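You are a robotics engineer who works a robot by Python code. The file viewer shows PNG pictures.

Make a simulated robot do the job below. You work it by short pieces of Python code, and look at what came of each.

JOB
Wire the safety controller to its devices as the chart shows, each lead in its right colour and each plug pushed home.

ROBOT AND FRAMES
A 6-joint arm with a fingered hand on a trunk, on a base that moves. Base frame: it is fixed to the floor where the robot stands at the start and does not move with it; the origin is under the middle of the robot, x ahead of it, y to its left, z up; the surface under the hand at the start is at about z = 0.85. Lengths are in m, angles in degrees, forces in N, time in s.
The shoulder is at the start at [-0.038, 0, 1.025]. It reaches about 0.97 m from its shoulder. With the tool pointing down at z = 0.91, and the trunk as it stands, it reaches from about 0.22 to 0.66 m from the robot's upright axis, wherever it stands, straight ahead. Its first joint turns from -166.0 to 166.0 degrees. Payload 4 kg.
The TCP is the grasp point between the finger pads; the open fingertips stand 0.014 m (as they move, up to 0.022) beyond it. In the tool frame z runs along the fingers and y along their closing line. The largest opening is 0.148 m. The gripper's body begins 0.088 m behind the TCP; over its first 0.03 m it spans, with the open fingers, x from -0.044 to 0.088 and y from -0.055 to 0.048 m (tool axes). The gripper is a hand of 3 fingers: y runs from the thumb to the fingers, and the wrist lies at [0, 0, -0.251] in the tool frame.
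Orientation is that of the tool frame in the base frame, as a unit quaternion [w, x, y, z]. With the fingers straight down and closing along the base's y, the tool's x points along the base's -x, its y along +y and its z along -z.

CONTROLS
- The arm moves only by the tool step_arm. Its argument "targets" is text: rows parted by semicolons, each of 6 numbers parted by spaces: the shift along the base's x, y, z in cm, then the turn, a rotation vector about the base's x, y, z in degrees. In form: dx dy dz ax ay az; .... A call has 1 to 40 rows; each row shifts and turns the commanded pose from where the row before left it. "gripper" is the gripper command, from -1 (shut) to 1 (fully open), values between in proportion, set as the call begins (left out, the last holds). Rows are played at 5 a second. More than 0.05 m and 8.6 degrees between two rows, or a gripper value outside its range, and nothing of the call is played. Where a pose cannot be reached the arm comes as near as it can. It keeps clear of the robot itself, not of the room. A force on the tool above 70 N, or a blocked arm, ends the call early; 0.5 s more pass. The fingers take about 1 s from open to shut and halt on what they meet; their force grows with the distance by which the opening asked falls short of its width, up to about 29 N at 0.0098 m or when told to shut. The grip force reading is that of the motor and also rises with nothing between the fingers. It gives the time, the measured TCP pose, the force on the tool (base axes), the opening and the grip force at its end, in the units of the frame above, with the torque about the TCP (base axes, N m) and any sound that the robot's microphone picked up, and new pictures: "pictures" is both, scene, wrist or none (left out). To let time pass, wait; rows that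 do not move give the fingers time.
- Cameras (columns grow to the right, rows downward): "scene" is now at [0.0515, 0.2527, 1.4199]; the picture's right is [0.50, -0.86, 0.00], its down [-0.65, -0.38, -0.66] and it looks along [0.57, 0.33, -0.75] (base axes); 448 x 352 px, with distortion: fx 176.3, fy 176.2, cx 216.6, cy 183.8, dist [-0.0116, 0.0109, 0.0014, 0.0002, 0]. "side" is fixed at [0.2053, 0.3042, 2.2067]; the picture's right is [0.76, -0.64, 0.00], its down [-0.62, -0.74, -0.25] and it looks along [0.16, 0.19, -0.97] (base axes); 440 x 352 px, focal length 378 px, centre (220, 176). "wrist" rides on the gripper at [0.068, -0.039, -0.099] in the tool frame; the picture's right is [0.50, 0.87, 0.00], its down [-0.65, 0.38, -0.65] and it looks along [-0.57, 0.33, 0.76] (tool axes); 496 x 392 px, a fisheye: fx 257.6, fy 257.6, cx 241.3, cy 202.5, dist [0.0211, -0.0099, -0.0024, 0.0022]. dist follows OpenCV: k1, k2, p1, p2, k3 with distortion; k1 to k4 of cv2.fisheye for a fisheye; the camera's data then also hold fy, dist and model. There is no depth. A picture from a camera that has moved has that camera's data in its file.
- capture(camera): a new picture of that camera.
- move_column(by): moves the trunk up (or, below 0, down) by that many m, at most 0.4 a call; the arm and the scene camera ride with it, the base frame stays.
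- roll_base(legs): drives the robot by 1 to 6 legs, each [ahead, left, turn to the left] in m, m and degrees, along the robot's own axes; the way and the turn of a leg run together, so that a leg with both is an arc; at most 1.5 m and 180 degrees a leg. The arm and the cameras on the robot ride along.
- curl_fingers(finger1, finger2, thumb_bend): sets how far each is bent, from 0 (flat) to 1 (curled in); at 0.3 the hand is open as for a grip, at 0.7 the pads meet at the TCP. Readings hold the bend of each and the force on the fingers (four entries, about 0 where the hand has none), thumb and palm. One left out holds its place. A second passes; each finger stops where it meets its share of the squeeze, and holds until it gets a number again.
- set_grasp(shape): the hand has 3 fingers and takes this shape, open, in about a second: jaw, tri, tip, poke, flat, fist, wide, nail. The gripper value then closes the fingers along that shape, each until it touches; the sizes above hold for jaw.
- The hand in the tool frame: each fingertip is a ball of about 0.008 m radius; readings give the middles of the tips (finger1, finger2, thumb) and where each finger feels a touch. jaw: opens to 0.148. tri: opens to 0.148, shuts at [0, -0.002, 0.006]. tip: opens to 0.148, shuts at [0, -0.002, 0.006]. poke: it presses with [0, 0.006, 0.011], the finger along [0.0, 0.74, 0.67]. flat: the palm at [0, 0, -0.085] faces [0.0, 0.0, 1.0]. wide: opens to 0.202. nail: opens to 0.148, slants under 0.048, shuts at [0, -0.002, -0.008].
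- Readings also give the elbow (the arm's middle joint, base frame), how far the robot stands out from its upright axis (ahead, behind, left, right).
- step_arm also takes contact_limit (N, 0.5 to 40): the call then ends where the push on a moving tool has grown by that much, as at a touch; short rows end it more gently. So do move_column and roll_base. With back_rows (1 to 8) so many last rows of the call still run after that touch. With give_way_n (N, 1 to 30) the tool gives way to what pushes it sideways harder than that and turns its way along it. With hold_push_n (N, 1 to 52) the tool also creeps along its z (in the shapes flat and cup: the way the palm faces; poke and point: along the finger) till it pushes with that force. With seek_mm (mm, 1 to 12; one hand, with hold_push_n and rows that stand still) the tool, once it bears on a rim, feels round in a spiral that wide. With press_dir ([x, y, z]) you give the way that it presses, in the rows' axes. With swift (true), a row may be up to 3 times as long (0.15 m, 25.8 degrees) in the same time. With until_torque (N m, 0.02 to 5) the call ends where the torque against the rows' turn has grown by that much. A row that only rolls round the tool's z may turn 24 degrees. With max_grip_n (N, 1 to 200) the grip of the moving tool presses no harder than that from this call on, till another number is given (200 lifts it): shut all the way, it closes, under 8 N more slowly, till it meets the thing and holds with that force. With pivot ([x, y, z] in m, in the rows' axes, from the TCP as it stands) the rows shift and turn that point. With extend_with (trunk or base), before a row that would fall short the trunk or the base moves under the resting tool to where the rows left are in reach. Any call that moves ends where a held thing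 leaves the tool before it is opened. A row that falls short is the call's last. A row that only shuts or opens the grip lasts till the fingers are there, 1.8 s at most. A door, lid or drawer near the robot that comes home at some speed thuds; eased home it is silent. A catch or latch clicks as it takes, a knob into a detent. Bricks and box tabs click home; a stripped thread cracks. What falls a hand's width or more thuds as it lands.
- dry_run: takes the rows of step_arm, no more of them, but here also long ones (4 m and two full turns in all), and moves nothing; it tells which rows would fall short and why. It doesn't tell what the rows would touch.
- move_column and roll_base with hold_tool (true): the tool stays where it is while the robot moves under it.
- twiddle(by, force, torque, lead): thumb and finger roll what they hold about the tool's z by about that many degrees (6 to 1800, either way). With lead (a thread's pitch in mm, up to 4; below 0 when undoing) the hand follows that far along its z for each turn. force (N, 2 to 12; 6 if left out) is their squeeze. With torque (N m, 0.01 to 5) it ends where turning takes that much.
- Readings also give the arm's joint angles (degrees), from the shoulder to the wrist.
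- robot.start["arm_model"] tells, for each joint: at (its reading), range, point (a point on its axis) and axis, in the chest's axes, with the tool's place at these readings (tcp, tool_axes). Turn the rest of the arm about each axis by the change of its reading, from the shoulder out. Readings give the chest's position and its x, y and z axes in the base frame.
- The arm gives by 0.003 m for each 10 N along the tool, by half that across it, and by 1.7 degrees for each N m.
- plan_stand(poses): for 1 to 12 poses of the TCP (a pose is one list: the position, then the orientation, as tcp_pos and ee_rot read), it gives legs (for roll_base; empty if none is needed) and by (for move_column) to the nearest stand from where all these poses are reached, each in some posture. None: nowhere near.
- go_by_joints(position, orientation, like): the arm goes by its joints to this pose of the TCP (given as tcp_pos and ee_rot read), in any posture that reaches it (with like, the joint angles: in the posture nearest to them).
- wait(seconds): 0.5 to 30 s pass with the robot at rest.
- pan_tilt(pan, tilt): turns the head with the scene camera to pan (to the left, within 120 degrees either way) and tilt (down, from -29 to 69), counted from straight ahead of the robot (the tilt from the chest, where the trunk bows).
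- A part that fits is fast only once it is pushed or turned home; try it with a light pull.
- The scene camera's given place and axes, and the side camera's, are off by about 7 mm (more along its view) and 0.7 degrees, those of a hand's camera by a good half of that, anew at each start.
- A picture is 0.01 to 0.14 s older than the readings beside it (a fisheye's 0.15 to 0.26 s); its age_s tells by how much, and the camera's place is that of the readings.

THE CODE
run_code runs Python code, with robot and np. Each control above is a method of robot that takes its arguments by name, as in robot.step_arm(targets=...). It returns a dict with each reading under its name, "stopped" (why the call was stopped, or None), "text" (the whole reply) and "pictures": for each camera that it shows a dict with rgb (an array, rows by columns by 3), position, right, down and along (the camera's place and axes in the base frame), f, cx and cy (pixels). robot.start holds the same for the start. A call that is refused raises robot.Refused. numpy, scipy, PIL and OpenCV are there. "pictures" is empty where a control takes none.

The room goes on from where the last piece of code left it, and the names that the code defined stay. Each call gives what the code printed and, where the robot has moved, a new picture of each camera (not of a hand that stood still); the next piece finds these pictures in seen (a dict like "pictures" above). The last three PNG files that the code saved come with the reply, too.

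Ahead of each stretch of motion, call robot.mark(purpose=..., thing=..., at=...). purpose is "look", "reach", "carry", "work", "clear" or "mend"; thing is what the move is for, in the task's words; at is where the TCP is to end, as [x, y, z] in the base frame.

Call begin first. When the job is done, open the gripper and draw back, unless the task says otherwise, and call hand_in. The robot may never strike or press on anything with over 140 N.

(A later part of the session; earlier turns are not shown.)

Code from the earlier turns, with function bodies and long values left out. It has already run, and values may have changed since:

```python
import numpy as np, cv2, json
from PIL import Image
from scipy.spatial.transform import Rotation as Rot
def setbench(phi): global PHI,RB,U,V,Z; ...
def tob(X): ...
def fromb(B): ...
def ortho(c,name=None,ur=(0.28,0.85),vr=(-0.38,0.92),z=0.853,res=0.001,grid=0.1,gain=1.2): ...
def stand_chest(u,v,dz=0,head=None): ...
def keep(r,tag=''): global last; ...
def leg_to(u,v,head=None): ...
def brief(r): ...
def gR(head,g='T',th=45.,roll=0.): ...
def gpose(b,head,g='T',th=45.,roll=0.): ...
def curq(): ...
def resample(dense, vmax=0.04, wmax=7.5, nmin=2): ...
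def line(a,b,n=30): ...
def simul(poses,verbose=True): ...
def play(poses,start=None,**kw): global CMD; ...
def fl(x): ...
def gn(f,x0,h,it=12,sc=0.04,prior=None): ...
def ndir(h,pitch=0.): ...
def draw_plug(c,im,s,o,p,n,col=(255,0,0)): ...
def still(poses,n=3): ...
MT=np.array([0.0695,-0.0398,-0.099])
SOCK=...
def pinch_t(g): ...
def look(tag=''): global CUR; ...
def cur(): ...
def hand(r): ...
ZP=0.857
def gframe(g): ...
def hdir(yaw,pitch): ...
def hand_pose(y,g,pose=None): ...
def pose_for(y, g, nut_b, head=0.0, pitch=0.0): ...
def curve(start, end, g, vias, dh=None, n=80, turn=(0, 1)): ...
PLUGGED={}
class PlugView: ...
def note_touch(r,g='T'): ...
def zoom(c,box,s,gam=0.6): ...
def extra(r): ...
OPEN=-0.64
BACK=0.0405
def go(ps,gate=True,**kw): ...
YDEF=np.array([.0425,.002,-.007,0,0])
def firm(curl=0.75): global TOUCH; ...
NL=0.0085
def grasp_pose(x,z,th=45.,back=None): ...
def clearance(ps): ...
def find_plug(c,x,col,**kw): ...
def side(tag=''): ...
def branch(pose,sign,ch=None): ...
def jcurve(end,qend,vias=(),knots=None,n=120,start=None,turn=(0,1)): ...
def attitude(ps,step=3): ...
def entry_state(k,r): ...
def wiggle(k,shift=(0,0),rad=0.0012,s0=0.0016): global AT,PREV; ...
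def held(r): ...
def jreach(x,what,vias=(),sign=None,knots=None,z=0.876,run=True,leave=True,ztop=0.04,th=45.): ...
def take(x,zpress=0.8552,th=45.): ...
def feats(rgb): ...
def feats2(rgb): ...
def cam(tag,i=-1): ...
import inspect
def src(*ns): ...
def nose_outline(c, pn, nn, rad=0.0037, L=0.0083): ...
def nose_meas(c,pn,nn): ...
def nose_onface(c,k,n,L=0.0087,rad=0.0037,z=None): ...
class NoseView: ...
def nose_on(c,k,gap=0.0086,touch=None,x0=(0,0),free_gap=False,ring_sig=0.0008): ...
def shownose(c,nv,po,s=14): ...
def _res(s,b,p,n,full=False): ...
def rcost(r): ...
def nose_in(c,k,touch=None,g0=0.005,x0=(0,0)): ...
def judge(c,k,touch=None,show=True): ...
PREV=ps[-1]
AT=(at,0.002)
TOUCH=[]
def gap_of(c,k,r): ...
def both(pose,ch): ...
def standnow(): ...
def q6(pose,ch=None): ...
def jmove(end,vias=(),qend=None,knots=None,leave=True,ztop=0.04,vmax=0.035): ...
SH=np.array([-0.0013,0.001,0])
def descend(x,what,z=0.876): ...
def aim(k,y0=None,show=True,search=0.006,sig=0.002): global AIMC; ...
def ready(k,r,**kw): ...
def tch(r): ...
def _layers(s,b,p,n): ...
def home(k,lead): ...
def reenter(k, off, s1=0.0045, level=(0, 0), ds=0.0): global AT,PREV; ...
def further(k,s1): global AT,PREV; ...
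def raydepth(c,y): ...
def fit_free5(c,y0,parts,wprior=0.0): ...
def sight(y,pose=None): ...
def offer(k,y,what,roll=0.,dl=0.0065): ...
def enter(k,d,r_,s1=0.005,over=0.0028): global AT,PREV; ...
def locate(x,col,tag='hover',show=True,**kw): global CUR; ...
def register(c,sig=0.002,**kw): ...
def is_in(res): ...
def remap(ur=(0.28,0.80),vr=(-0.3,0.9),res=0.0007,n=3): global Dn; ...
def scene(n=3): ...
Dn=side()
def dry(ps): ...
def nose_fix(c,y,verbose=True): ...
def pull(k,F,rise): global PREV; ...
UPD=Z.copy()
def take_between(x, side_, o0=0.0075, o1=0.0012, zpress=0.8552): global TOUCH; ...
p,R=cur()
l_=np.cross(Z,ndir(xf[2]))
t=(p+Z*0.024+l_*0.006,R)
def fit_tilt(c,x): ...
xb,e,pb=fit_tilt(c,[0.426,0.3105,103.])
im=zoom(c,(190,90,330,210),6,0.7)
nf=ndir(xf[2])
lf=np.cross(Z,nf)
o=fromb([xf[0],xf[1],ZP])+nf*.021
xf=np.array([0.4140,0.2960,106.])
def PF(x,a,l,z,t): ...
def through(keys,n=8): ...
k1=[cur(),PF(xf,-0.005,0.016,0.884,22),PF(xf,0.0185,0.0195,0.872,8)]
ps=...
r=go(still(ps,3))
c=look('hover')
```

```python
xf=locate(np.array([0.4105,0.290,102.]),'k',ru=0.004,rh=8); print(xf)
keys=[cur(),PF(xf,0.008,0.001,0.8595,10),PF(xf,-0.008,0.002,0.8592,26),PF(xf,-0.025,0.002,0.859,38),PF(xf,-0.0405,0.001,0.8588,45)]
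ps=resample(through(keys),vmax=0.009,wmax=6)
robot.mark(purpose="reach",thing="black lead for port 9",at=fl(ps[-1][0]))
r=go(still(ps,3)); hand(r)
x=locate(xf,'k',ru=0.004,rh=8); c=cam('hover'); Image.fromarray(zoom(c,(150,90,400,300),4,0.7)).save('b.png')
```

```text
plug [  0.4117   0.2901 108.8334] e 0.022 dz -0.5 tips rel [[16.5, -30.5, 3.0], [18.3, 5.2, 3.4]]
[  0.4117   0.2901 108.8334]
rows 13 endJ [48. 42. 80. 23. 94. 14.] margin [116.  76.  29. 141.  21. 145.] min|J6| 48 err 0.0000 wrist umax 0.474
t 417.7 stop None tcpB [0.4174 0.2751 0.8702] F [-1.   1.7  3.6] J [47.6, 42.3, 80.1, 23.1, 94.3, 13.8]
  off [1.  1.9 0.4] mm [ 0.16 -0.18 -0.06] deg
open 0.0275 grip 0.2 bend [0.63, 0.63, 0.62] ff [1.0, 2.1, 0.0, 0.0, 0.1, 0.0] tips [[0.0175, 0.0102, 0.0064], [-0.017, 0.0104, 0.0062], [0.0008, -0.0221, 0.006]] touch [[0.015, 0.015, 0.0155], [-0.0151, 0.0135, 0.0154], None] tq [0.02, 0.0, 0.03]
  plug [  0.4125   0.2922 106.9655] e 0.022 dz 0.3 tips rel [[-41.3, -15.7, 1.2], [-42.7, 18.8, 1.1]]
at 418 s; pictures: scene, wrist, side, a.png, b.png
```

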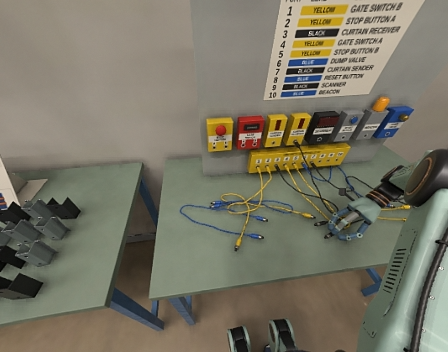

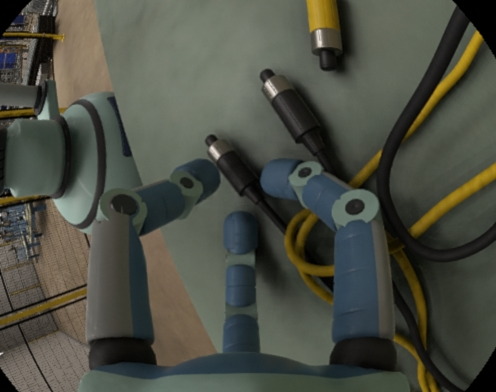

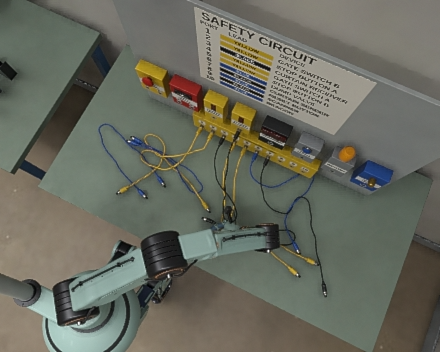

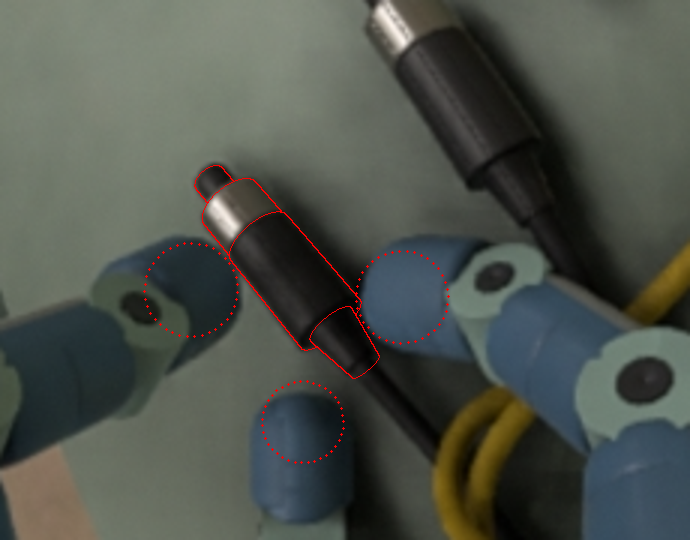

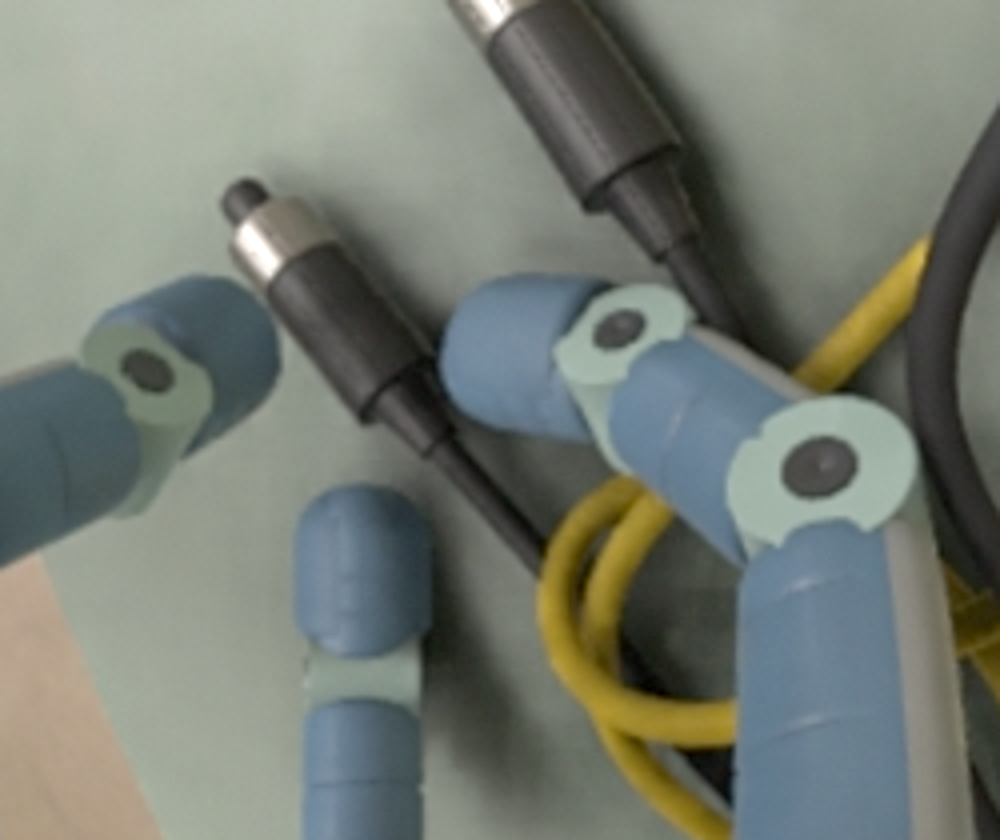

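```python
e=grasp_pose(x,0.857); r=play([e,e]); r=keep(robot.curl_fingers(finger1=0.76,finger2=0.76)); hand(r)
for n_ in(0.76,0.77):
    if not held(r) or min(r['finger forces'][:2])>=5.8: break
    r=firm(n_)
TOUCH.clear(); print(held(r))
def jcarry(k,what,vias=(),sign=None,dist=0.025,run=True,knots=None,lift=0.022,pre=(-0.035,0,0.015),vmax=0.035,first=None,roll=0.,split=None):
    p,R=cur(); end=pose_for(YDEF,'T',SOCK[k]+[-dist-NL,0,0.001],roll=roll); e=tob(end[0]); sign=sign or np.sign(curq()[3]); qe=branch(end,sign); up1=(p+(Z*lift if first is None else fromb(first)),R)
    dn=line((p,R),up1,8)+jcurve(end,qe,list(vias)+[e+pre],knots=knots,start=up1)[1:]
    ps=still(resample(dn,vmax=vmax,wmax=6.5),4); clearance(ps); attitude(ps)
    if not run: simul(ps); return ps
    robot.mark(purpose="carry",thing=what,at=fl(end[0]))
    r=go(ps); hand(r); note_touch(r); return r
def pose_for(y,g,nut_b,head=0.,pitch=0.,roll=0.):
    G=gframe(g); d=hdir(y[3],y[4]); l_=np.cross([0,0,1.],d); l_/=np.linalg.norm(l_); A=G@np.c_[d,l_,np.cross(d,l_)]
    n=ndir(head,pitch); l2=np.cross(Z,n); l2/=np.linalg.norm(l2); R=Rot.from_rotvec(n*np.radians(roll)).as_matrix()@np.c_[n,l2,np.cross(n,l2)]@A.T
    return fromb(nut_b)-R@G@y[:3],R
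vias=[(0.355,0.25,0.90),(0.37,0.19,0.97),(0.47,0.13,1.01),(0.58,0.115,0.97)]
ps=jcarry('p9','',vias=vias,sign=1,first=[-0.02,-0.003,0.008],run=False); dry(ps)
```

```text
t 418.6 stop None tcpB [0.4191 0.2749 0.87  ] F [-0.9 -0.3  8.1] J [47.9, 42.3, 80.1, 23.9, 94.0, 15.2]
  off [ 1.4 -0.5  2. ] mm [-0.08  0.21 -0.13] deg
open 0.0105 grip 4.3 bend [0.7, 0.7, 0.62] ff [4.2, 4.7, 0.1, 0.0, 0.1, 0.0] tips [[0.0082, 0.0027, 0.004], [-0.009, 0.0029, 0.005], [0.0008, -0.0221, 0.006]] touch [[0.0029, 0.0024, 0.0065], [-0.0037, 0.0022, 0.0063], None] tq [-0.03, 0.01, 0.02]
open 0.0083 grip 7.9 bend [0.71, 0.71, 0.63] ff [7.8, 8.2, 0.0, 0.0, 0.0, 0.0] tips [[0.008, 0.0003, 0.0028], [-0.0083, -0.0008, 0.0036], [0.0008, -0.0221, 0.006]] touch [[0.0037, -0.0003, 0.0052], [-0.0036, 0.0013, 0.005], None] tq [0.02, -0.01, -0.01]
True
  clearance palm, wrist, camera, thumb [0.096 0.197 0.091 0.049] lowest tcp 0.871
  head/pitch/roll [(106, 0, 0), (89, -2, 2), (73, -10, 0), (55, -16, -5), (37, -16, -13), (21, -9, -11), (7, -2, -4), (0, 0, 0), (0, 0, 0)]
rows 25 endJ [46. 39. 77. 66. 40. 91.] margin [97. 77. 50. 98. 22. 81.] min|J6| 40 err 0.0000 wrist umax 0.499
  DRY: every row is in reach
at 421 s; pictures: scene, wrist, side
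```

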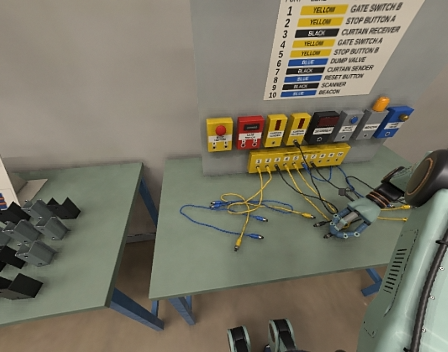

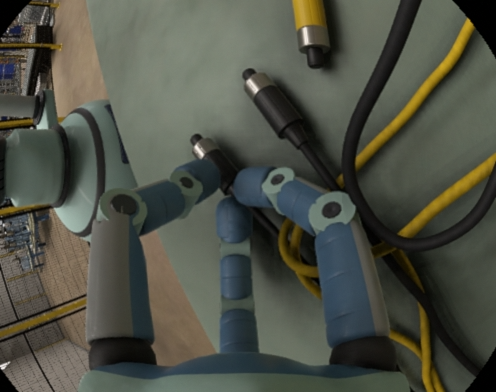

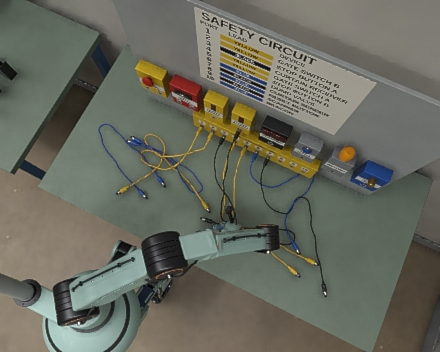

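```python
vias=[(0.345,0.25,0.895),(0.36,0.18,0.97),(0.47,0.125,1.01),(0.58,0.115,0.97)]
r=jcarry('p9','black lead to port 9',vias=vias,sign=1,first=[-0.02,-0.003,0.008])
y,r=ready('p9',r)
Image.fromarray(zoom(AIMC,(0,0,496,392),2,0.8)).save('b.png')
```

```text
clearance palm, wrist, camera, thumb [0.096 0.197 0.091 0.049] lowest tcp 0.871
  head/pitch/roll [(106, 0, 0), (89, -1, 3), (71, -9, 1), (53, -16, -4), (36, -16, -12), (21, -9, -11), (7, -2, -4), (0, 0, 0), (0, 0, 0)]
rows 25 endJ [46. 39. 77. 66. 40. 91.] margin [96. 77. 49. 98. 22. 81.] min|J6| 40 err 0.0000 wrist umax 0.499
t 426.1 stop None tcpB [0.6772 0.1221 0.9238] F [-0.7  0.2 -0.6] J [45.5, 38.5, 76.7, 66.1, 39.9, 90.6]
  off [0.9 1.8 1.4] mm [-0.04  0.08 -0.14] deg
open 0.0083 grip 7.4 bend [0.71, 0.71, 0.63] ff [7.1, 7.3, 0.0, 0.0, 0.0, 0.0] tips [[0.008, 0.0003, 0.0028], [-0.0091, 0.0008, 0.0045], [0.0008, -0.0221, 0.006]] touch [[0.0033, 0.0007, 0.0053], [-0.0027, 0.0009, 0.0051], None] tq [0.0, -0.04, 0.0]
  panel shift [-1.7  2.  -0.8] {'p8': 0.2, 'p9': 0.1, 'p10': 0.2}
  in hand: nut [43.6  0.4 -6.9] yaw,pitch [ 1.  -3.5] ahead of touch 40.5 axis off touch [-0.  -0.2] tip [52.1  0.5 -7.4] e 0.025
  nose off px [-0.09 -1.03 -0.09] -> mm side, along [-0.37  0.68] n 20 res 0.12
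  y [44.4  0.2 -7.1] [ 0.6 -3.8] tip-socket [-22.5   1.4   1.4] dir [ 0.998  0.009 -0.066] nut-tips [42.2 -0.4 -4.2]
at 426 s; pictures: scene, wrist, side, a.png, b.png
```

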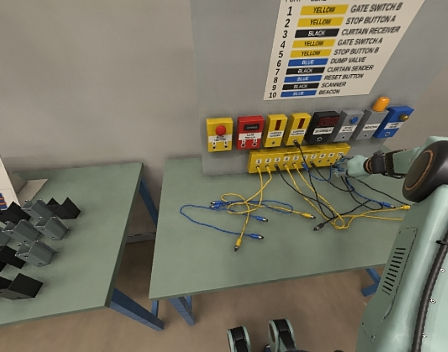

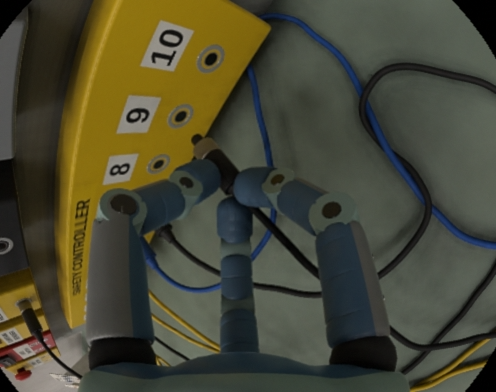

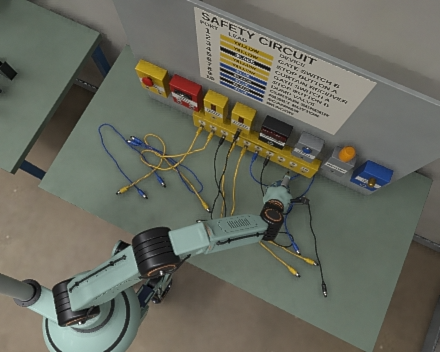

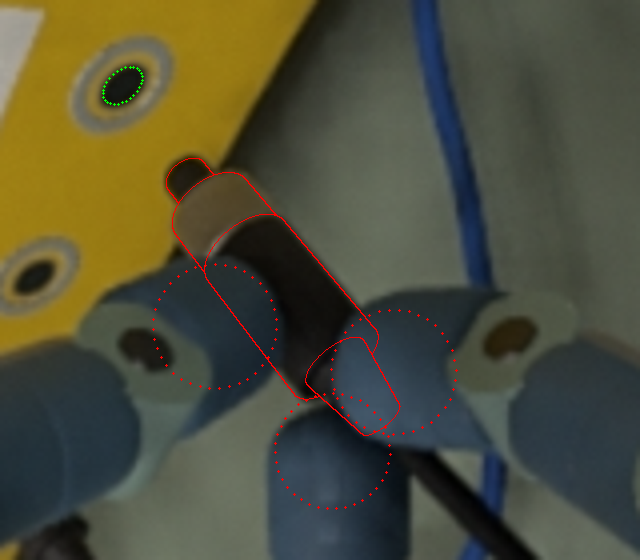

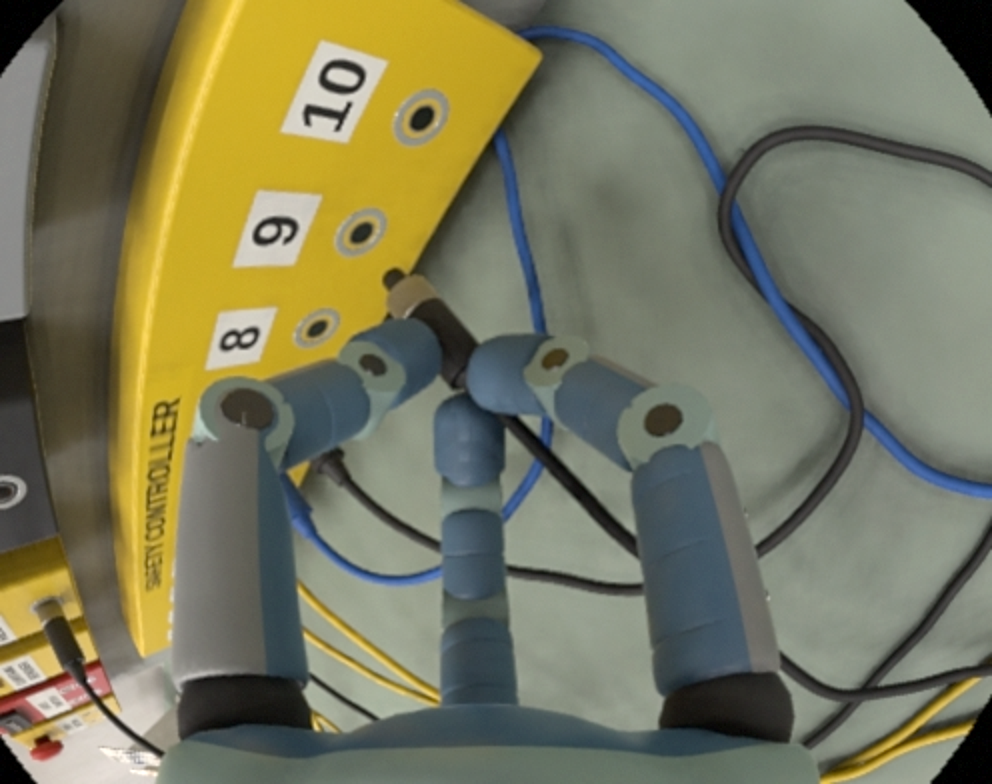

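```python
def offer(k,y,what,roll=0.,dl=0.0065):
    global UPD
    e0=pose_for(y,'T',SOCK[k]+[-NL,0,0],roll=roll); r_=sight(y,e0); UPD=Rot.from_rotvec(U*np.radians(roll)).apply(Z)
    robot.mark(purpose="work",thing=what,at=fl(e0[0]+U*NL))
    b=(e0[0]-fromb(r_)*dl,e0[1]); a=(b[0]-U*0.004+UPD*0.001,e0[1])
    r=go(still(resample(line(cur(),a,10)+[b],vmax=0.006,wmax=2.5),3)); note_touch(r); print('  F',tob(r['mean force']).round(1))
    c=look('offer '+k); register(c,target=(k,*hand_pose(y,'T'))); pn,nn=hand_pose(y,'T'); d=tob(pn+nn*NL)-SOCK[k]
    xa,_,nv,pa=nose_on(c,k,gap=0.0086-d[0],x0=d[1:],touch=tch(r)); d2=np.r_[d[0],xa[2:]]; off=lambda d:((d-r_*d[0]/r_[0])[1:]*1e3).round(2)
    print('  tip-socket',(d*1e3).round(1),'off the sight line: by the earlier fit',off(d),'seen now',off(d2),'ring',(xa[:2]*1e3).round(1),'cost %.3f'%rcost(nv.res(*pa)))
    im=shownose(c,nv,pa,8); h=im.shape[0]//2; Image.fromarray(np.hstack([im[:h],im[h:]])).save('c.png')
    return d,d2,r_
def enter(k,d,r_,s1=0.005,over=0.0028):
    global PREV,AT
    p,R=cur(); p0=p-fromb(d); up_=UPD.copy(); at=lambda s:(p0+U*s+up_*0.25*max(0,s-0.001),R); rw=fromb(r_); lat=rw-U*r_[0]
    ps=[(p0+rw*a,R) for a in(-0.0055,-0.0035,-0.0015,0.0007,over,over)]+[(p0+U*0.0035+lat*over*0.6,R)]+[at(s1)]*4
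    r=play(ps); PREV=ps[-1]; AT=(at,s1); F=-tob(r['mean force'])[0]; print('  force',tob(r['mean force']).round(1),r['finger forces'][:2])
    c=look('entry'); register(c,skip=[k],verbose=False); return judge(c,k,touch=tch(r))+(F,)
def drive(k,y,at,s,goal=0.0175):
    global PREV,AT
    snapd=False
    for it in range(4):
        ss=list(np.linspace(s,goal,max(2,int(round((goal-s)/0.0025))+1))[1:]); ps=[at(a) for a in ss]+[at(goal)]*2
        r=play(ps,start=PREV); PREV=ps[-1]; s=goal; AT=(at,s); F=-tob(r['ft_force'])[0]; print('  push %.1f N'%F,r.get('heard'),r['finger forces'])
        if r['stopped'] or not held(r): print('  TROUBLE',r['stopped']); return False
        if 'snap' in str(r.get('heard')): snapd=True; break
        if F>18.5: break
        goal=s+0.0025
    if not snapd:
        c=look('nosnap'); print('  NO SNAP'); register(c,skip=[k]); judge(c,k,touch=tch(r)); return False
    return pull(k,F,(at(s)[0]-at(0)[0])@UPD)
def insert(k,y,what,lead,roll=0.):
    d,d2,r_=offer(k,y,what,roll=roll)
    if np.abs(d-d2).max()>0.0013: print('  the two measures disagree'); return False,(d,d2,r_)
    res=enter(k,0.4*d+0.6*d2,r_)
    return (home(k,lead) if is_in(res) else False),res
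ok,res=insert('p9',y,'black plug into port 9','kB')
```

```text
rows 8 endJ [45. 40. 76. 73. 39. 86.] margin [119.  78.  70.  91.  76.  82.] min|J6| 39 err 0.0000 wrist umax 0.506
t 427.8 stop None tcpB [0.6956 0.1174 0.9227] F [-0.4  0.1  0.2] J [45.1, 40.4, 75.2, 72.9, 39.1, 85.6]
  off [ 0.9 -2.1  1.1] mm [-0.21 -0.31  0.13] deg
  F [ 0.   0.2 -0.1]
  panel shift [-1.3  1.9  0.3] {'p10': 0.2, 'scan': 0.5, 'p9': 0.6}
  tip-socket [-3.9 -2.9  5.1] off the sight line: by the earlier fit [-0.29  1.34] seen now [-0.71  1.34] ring [ 0.2 -0.3] cost 0.189
t 433.4 stop None tcpB [0.7008 0.121  0.9204] F [-4.5 -1.  -0.9] J [44.3, 41.0, 74.5, 72.7, 38.5, 86.2]
  off [-3.5 -1.4  1. ] mm [ 0.09  0.16 -0.12] deg
  force [-4.5 -0.5 -0.1] [9.5, 8.3]
  on rim: ring [ 0.3 -0.1] nose off [-1.4   0.74] cost 0.337 | in hole: gap 6.7 cost 0.266
t 438.2 stop None tcpB [0.7102 0.1192 0.9225] F [-14.8  -0.7   0.4] J [43.8, 42.1, 71.6, 70.0, 38.5, 89.7]
  off [-6.6 -3.1  0. ] mm [ 0.1   0.41 -0.22] deg
  push 14.8 N snap [14.0, 11.0, 0.0, 0.1, 0.1, 0.0]
t 439.3 stop None tcpB [0.7064 0.1216 0.9188] F [ 3.5 -1.   0.3] J [44.1, 41.5, 73.9, 72.8, 38.4, 86.3]
  off [ 2.3 -0.8  0.4] mm [ 0.1   0.04 -0.01] deg
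  pull 3.2 N None
  HOME
at 440 s; pictures: scene, wrist, side, c.png, a.png
```

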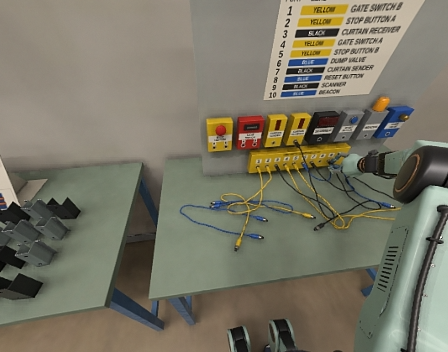

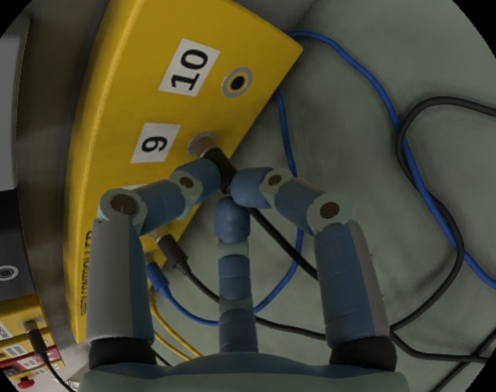

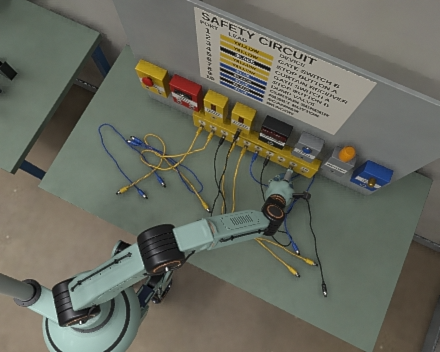

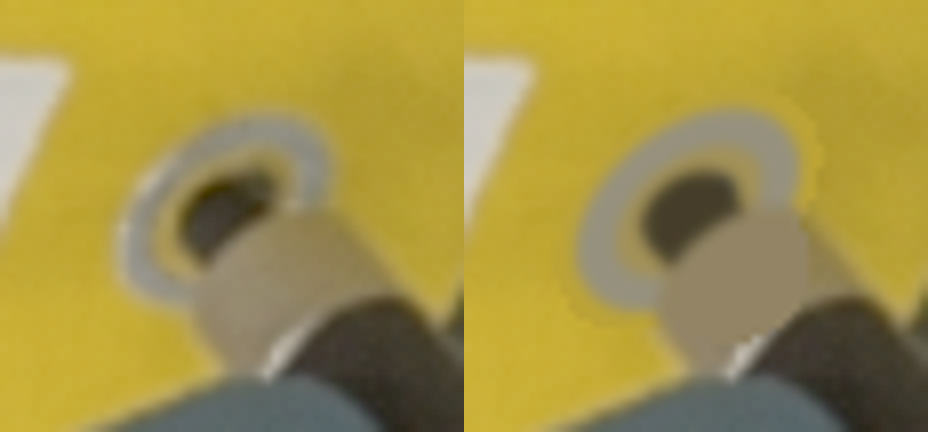

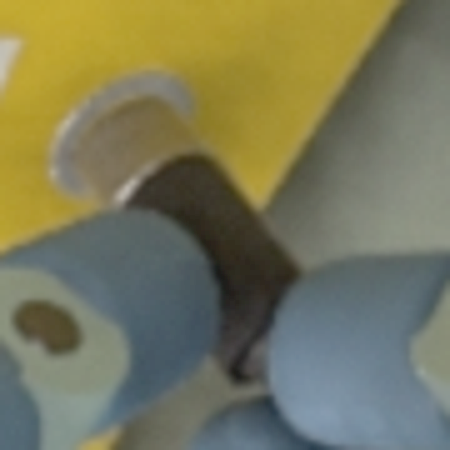

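```python
remap(); S=scene(); ortho(S,'b.png',ur=(0.28,0.80),vr=(-0.2,0.9),z=0.855,res=0.0007,gain=1.35)
X={}
for n,x,col in(('bB1',(0.52,0.52,-112),'b'),('bB2',(0.45,0.565,-105),'b'),('yA2',(0.43,0.635,155),'y'),('yB1',(0.505,0.335,-118),'y'),('bA1',(0.615,0.68,85),'b'),('bA2',(0.60,0.685,98),'b'),('kB1',(0.44,0.32,92),'k'),('yC2',(0.49,-0.08,-90),'y'),('yD1',(0.43,-0.05,-102),'y'),('kC2',(0.42,-0.153,-150),'k'),('bC2',(0.51,-0.018,-125),'b')):
    X[n],e=find_plug(Dn,x,col); print(n,X[n].round(3),round(e,3))
for st in((0.12,0.38),):
    ch=stand_chest(*st); print(st)
    for n in X: print('  ',n,both(grasp_pose(X[n],0.857),ch))
    for k in SOCK:
        if k not in PLUGGED: print('  ',k,both(pose_for(YDEF,'T',SOCK[k]+[0.008,0,0]),ch))
```

```text
bB1 [   0.516    0.525 -119.264] 0.018
bB2 [   0.445    0.565 -109.09 ] 0.02
yA2 [  0.426   0.63  145.849] 0.024
yB1 [   0.503    0.337 -118.411] 0.027
bA1 [ 0.614  0.672 80.127] 0.044
bA2 [  0.6     0.681 106.421] 0.046
kB1 [ 0.446  0.285 53.958] 0.015
yC2 [  0.485  -0.073 -92.219] 0.029
yD1 [   0.432   -0.033 -106.189] 0.027
kC2 [   0.424   -0.151 -148.702] 0.019
bC2 [   0.508   -0.009 -128.009] 0.026
(0.12, 0.38)
   bB1 [-31, 43, 75, -25, 95, -20] | [155, -95, 160] 
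   bB2 [-42, 37, 90, -26, 88, -16] | [154, -88, 164] 
   yA2 [-16, 30, 99, 31, 75, 33] | [-149, -75, -147] 
   yB1 [-14, 31, 98, -34, 78, -28] | [146, -78, 152] 
   bA1 [-12, 28, 103, 68, 43, 56] | [-112, -43, -124] 
   bA2 [-12, 37, 84, 49, 64, 56] | [-131, -64, -124] 
   kB1 [46, 17, 133, 67, 59, 24] | [-113, -59, -156] 
   yC2 [33, 27, 108, -74, 34, -56] | [106, -34, 124] 
   yD1 [30, 25, 113, -65, 43, -49] | [115, -43, 131] 
   kC2 [41, 52, 58, -36, 80, -60] | [144, -80, 120] 
   bC2 [24, 39, 82, -42, 69, -53] | [138, -69, 127] 
   p8 [26, 24, 102, 86, 21, 78] | [-94, -21, -102] 
   p10 [35, 30, 92, 76, 29, 85] | [-104, -29, -95] 
   stopA [-35, 21, 85, -53, 36, -111] | [127, -36, 69] 
   stopB [-30, 17, 91, -53, 32, -113] | [127, -32, 67] 
   gateA [-22, 12, 98, -49, 25, -120] | [131, -25, 60] 
   gateB [-17, 9, 101, -43, 20, -129] | [137, -20, 51] 
   send [-6, 7, 104, -21, 14, -156] | [159, -14, 24] 
   scan [21, 11, 99, 48, 23, 122] | [-132, -23, -58] 
   reset [33, 18, 89, 54, 34, 112] | [-126, -34, -68] 
   beacon [42, 29, 73, 52, 44, 110] | [-128, -44, -70] 
   dump [49, 44, 46, 48, 57, 116] | [-132, -57, -64]
at 440 s; pictures: a.png, b.png
```

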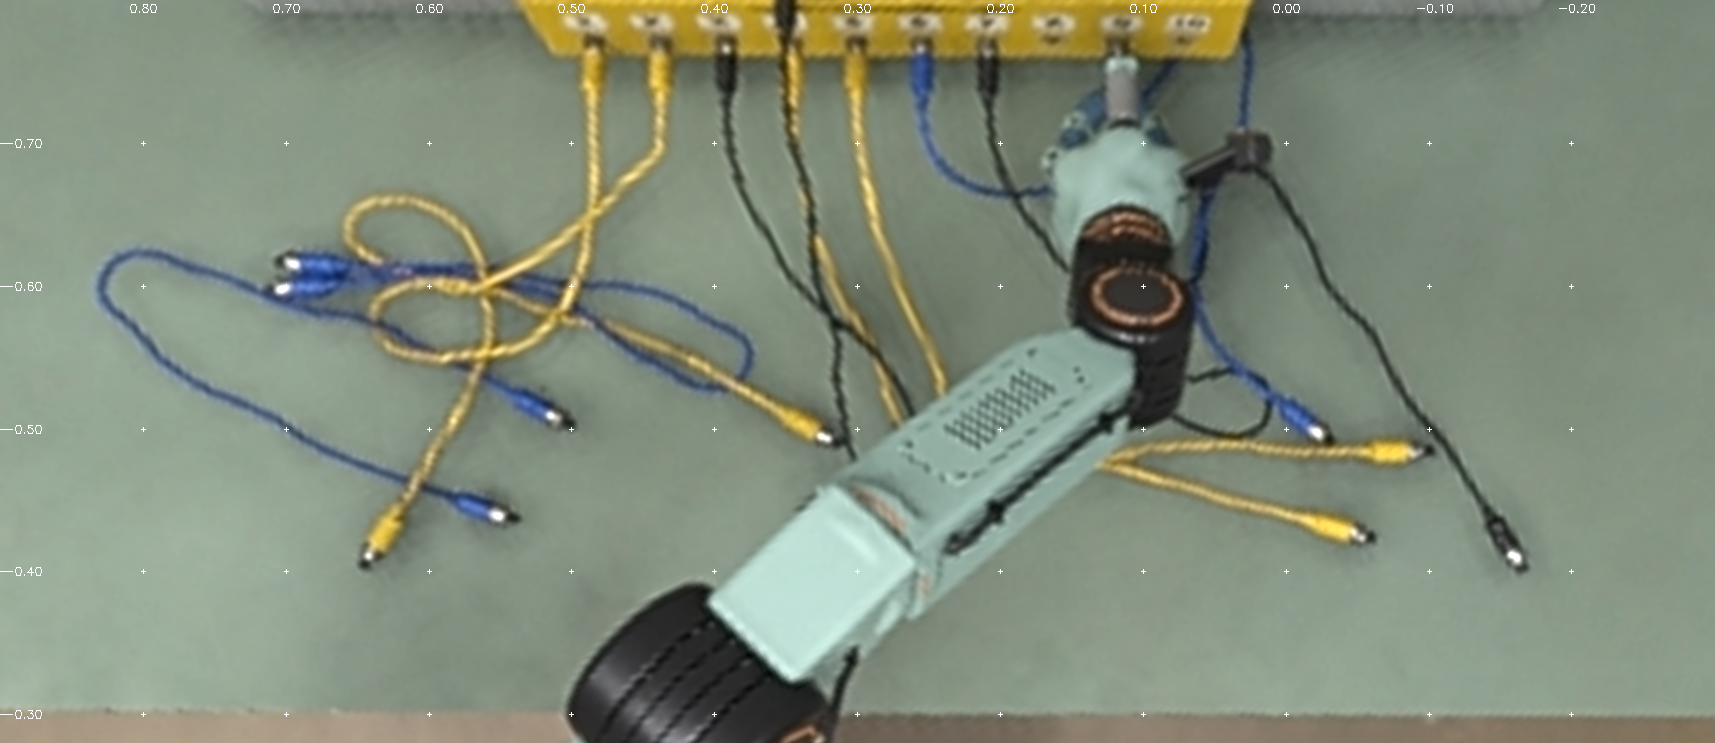

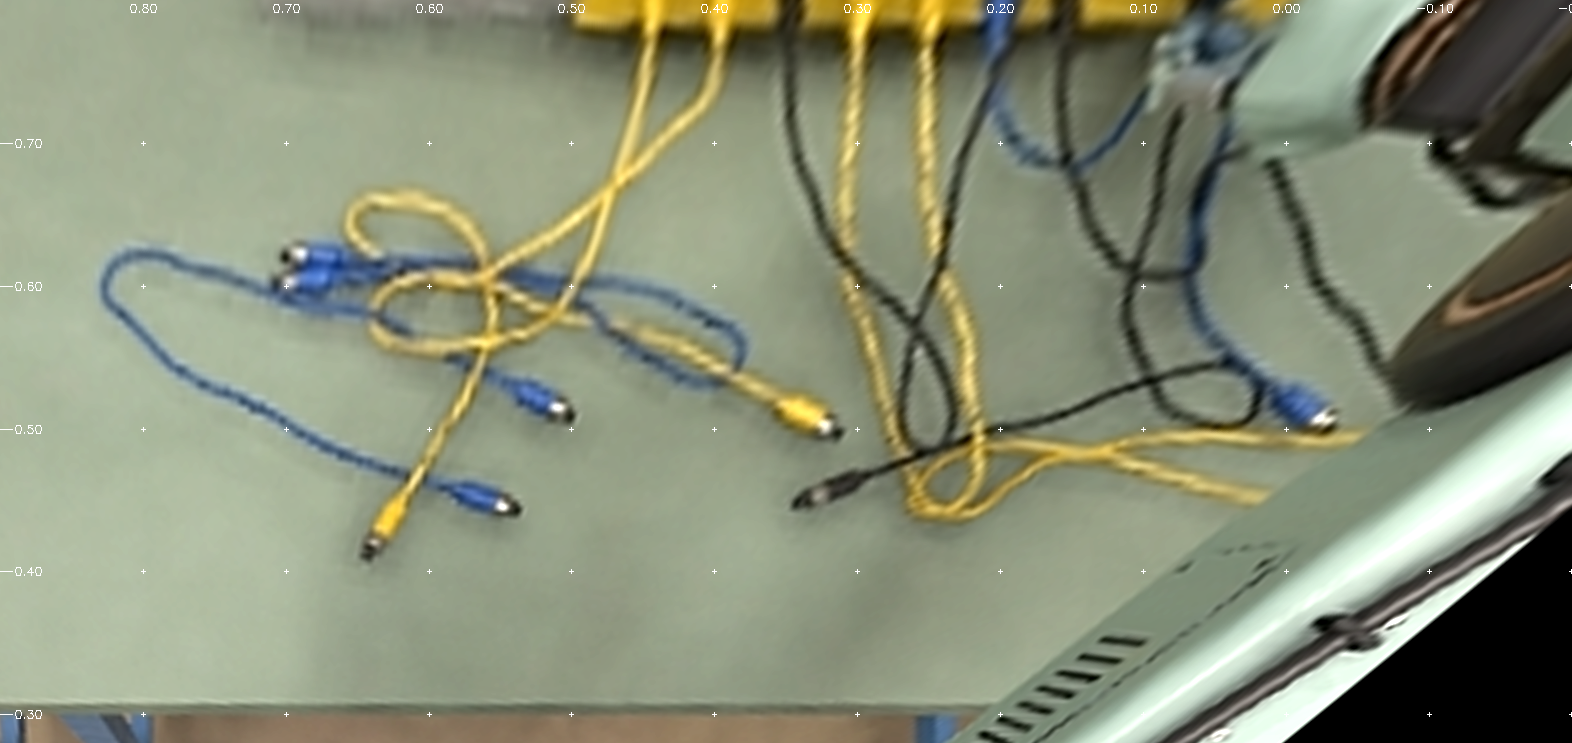

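```python
x0=X['bB1']+SH
vias=[(0.54,0.17,1.0),(0.42,0.33,1.02),(0.47,0.50,0.975)]
ps=jreach(x0,'blue lead for port 10',vias=vias,sign=-1,run=False)
print(np.round([tob(p+R@MT) for p,R in ps[::3]],2).tolist())
if dry(ps):
    r=jreach(x0,'blue lead for port 10',vias=vias,sign=-1); x=locate(x0,'b',ru=0.009,rh=12)
    Image.fromarray(zoom(cam('hover'),(0,0,496,392),2,0.8)).save('b.png')
```

```text
clearance palm, wrist, camera, thumb [0.073 0.086 0.069 0.021] lowest tcp 0.887
  head/pitch/roll [(0, 4, 0), (13, -3, -11), (35, -18, -20), (61, -32, -17), (94, -39, -8), (129, -39, 0), (162, -33, 5), (-168, -25, 7), (-140, -14, 6), (-119, 0, 0), (-119, 0, 0)]
rows 42 endJ [-16.  34.  88. -32.  85. -30.] margin [112.  77.  40.  91.  28.  85.] min|J6| 38 err 0.0000 wrist umax 0.610
[[0.66, 0.05, 1.01], [0.62, 0.06, 1.07], [0.58, 0.1, 1.11], [0.55, 0.16, 1.13], [0.51, 0.24, 1.13], [0.48, 0.32, 1.13], [0.46, 0.39, 1.13], [0.45, 0.45, 1.12], [0.44, 0.5, 1.1], [0.44, 0.54, 1.09], [0.44, 0.58, 1.07], [0.47, 0.61, 1.05], [0.48, 0.61, 1.0], [0.48, 0.61, 0.99]]
  DRY: every row is in reach
  clearance palm, wrist, camera, thumb [0.073 0.086 0.069 0.021] lowest tcp 0.887
  head/pitch/roll [(0, 4, 0), (13, -3, -11), (35, -18, -20), (61, -32, -17), (94, -39, -8), (129, -39, 0), (162, -33, 5), (-168, -25, 7), (-140, -14, 6), (-119, 0, 0), (-119, 0, 0)]
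rows 42 endJ [-16.  34.  88. -32.  85. -30.] margin [112.  77.  40.  91.  28.  85.] min|J6| 38 err 0.0000 wrist umax 0.610
t 448.5 stop None tcpB [0.5205 0.5381 0.888 ] F [-0.4 -0.8 -0.6] J [-15.6, 33.2, 88.4, -32.5, 84.9, -30.2]
  off [-2.5 -3.5  1. ] mm [ 0.13 -0.15 -0.02] deg
  plug [   0.5187    0.526  -117.9904] e 0.019 dz -0.4 tips rel [[-36.0, -21.7, 20.1], [-35.6, 16.5, 19.0]]
at 449 s; pictures: scene, wrist, side, a.png, b.png
```

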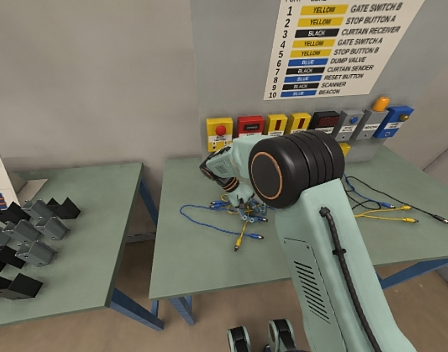

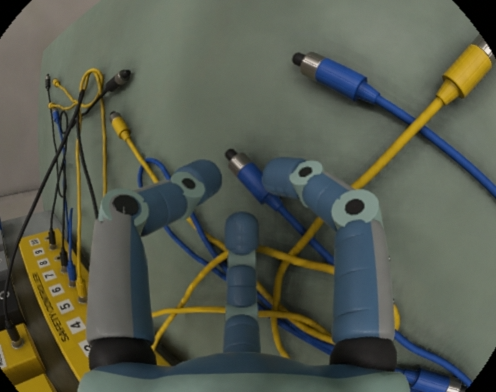

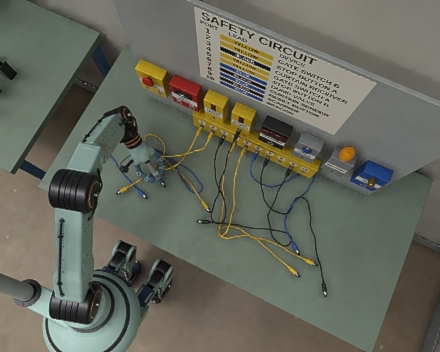

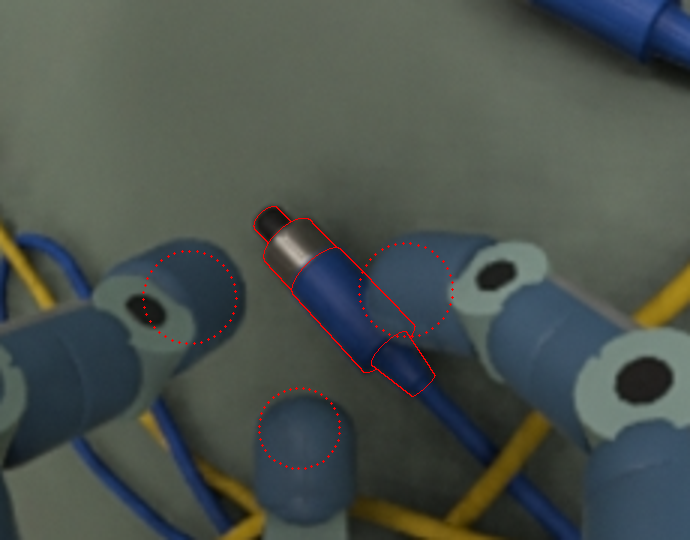

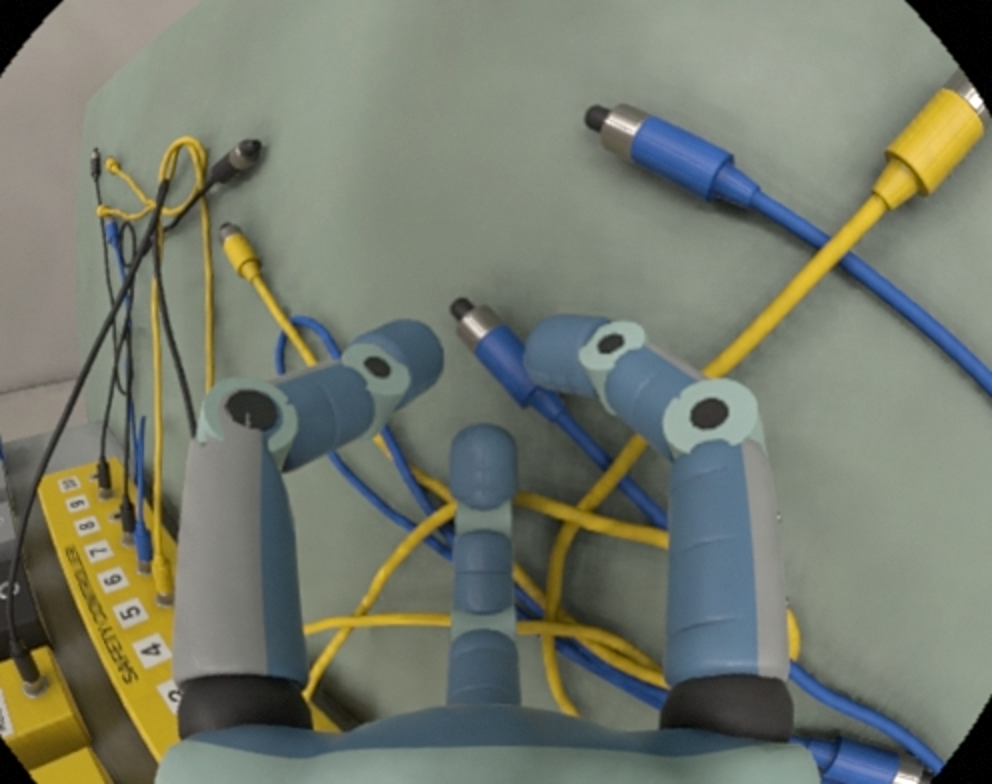

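```python
r=take(x)
if held(r):
    p,R=cur(); b=tob(p); e=(fromb([0.44,0.46,0.945]),Rot.from_euler('z',18,degrees=True).as_matrix()@R)
    ps=resample(curve((p,R),e,'T',[b+[-0.003,-0.005,0.012],b+[-0.035,-0.05,0.035]],turn=(0.3,1)),vmax=0.03,wmax=6)
    robot.mark(purpose="carry",thing="blue lead to port 10",at=fl(pose_for(YDEF,'T',SOCK['p10']+[-0.025-NL,0,0])[0]))
    r=go(ps); hand(r)
    if held(r):
        r=keep(robot.roll_base(legs=[leg_to(0.12,0.37)])); brief(r); print(standnow(),extra(r)); hand(r)
        remap(); c=look('mid'); Image.fromarray(zoom(c,(0,0,496,392),2,0.8)).save('b.png')
```

```text
t 450.2 stop None tcpB [0.5272 0.544  0.869 ] F [1.1 0.4 5.5] J [-16.1, 35.6, 87.6, -33.1, 83.3, -29.7]
  off [0.3 2.5 2.8] mm [ 0.12 -0.18 -0.16] deg
  pressed [1.7, 0.7] stop None
open 0.0113 grip 1.8 bend [0.7, 0.7, 0.63] ff [2.4, 2.4, 0.0, 0.0, 0.0, 0.0] tips [[0.0078, 0.0044, 0.0035], [-0.0101, 0.0028, 0.0042], [-0.0006, -0.0217, 0.0058]] touch [[0.0034, 0.005, 0.0057], [-0.0048, 0.0024, 0.0069], None] tq [-0.04, -0.02, 0.0]
open 0.007 grip 9.0 bend [0.72, 0.71, 0.63] ff [8.8, 8.9, 0.0, 0.1, 0.1, 0.0] tips [[0.0078, -0.0008, 0.0033], [-0.0081, -0.0012, 0.0024], [-0.0006, -0.0217, 0.0058]] touch [[0.0022, 0.0028, 0.0101], [-0.0043, 0.0013, 0.0105], None] tq [0.02, -0.02, -0.02]
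rows 7 endJ [-13.  10. 119. -46.  70. -38.] margin [148.  84.  28. 118.  31. 134.] min|J6| 70 err 0.0000 wrist umax 0.607
t 454.6 stop None tcpB [0.4408 0.459  0.9438] F [0.5 0.1 0.1] J [-13.2, 10.5, 118.8, -46.3, 70.3, -37.7]
  off [ 0.8 -1.  -1.2] mm [-0.41 -0.07  0.21] deg
open 0.0075 grip 9.6 bend [0.72, 0.71, 0.63] ff [9.0, 9.6, 0.0, 0.0, 0.2, 0.0] tips [[0.0078, -0.0008, 0.0033], [-0.0081, -0.0012, 0.0024], [-0.0006, -0.0217, 0.0058]] touch [[0.0028, 0.0011, 0.0096], [-0.0041, 0.0023, 0.0097], None] tq [0.0, -0.01, 0.0]
t 456.9 stop None tcpB [0.4653 0.2858 0.9432] F [ 0.3 -0.5 -0.5] J [-13.2, 10.6, 118.8, -46.3, 70.4, -37.7]
(array([0.1253, 0.3732]), 24.4) {}
open 0.0075 grip 9.5 bend [0.72, 0.71, 0.63] ff [8.8, 9.4, 0.0, 0.0, 0.0, 0.0] tips [[0.0078, -0.0008, 0.0033], [-0.0081, -0.0012, 0.0024], [-0.0006, -0.0217, 0.0058]] touch [[0.0026, 0.0017, 0.0105], [-0.004, 0.0026, 0.01], None] tq [0.01, 0.01, 0.0]
at 459 s; pictures: scene, wrist, side, a.png, b.png
```

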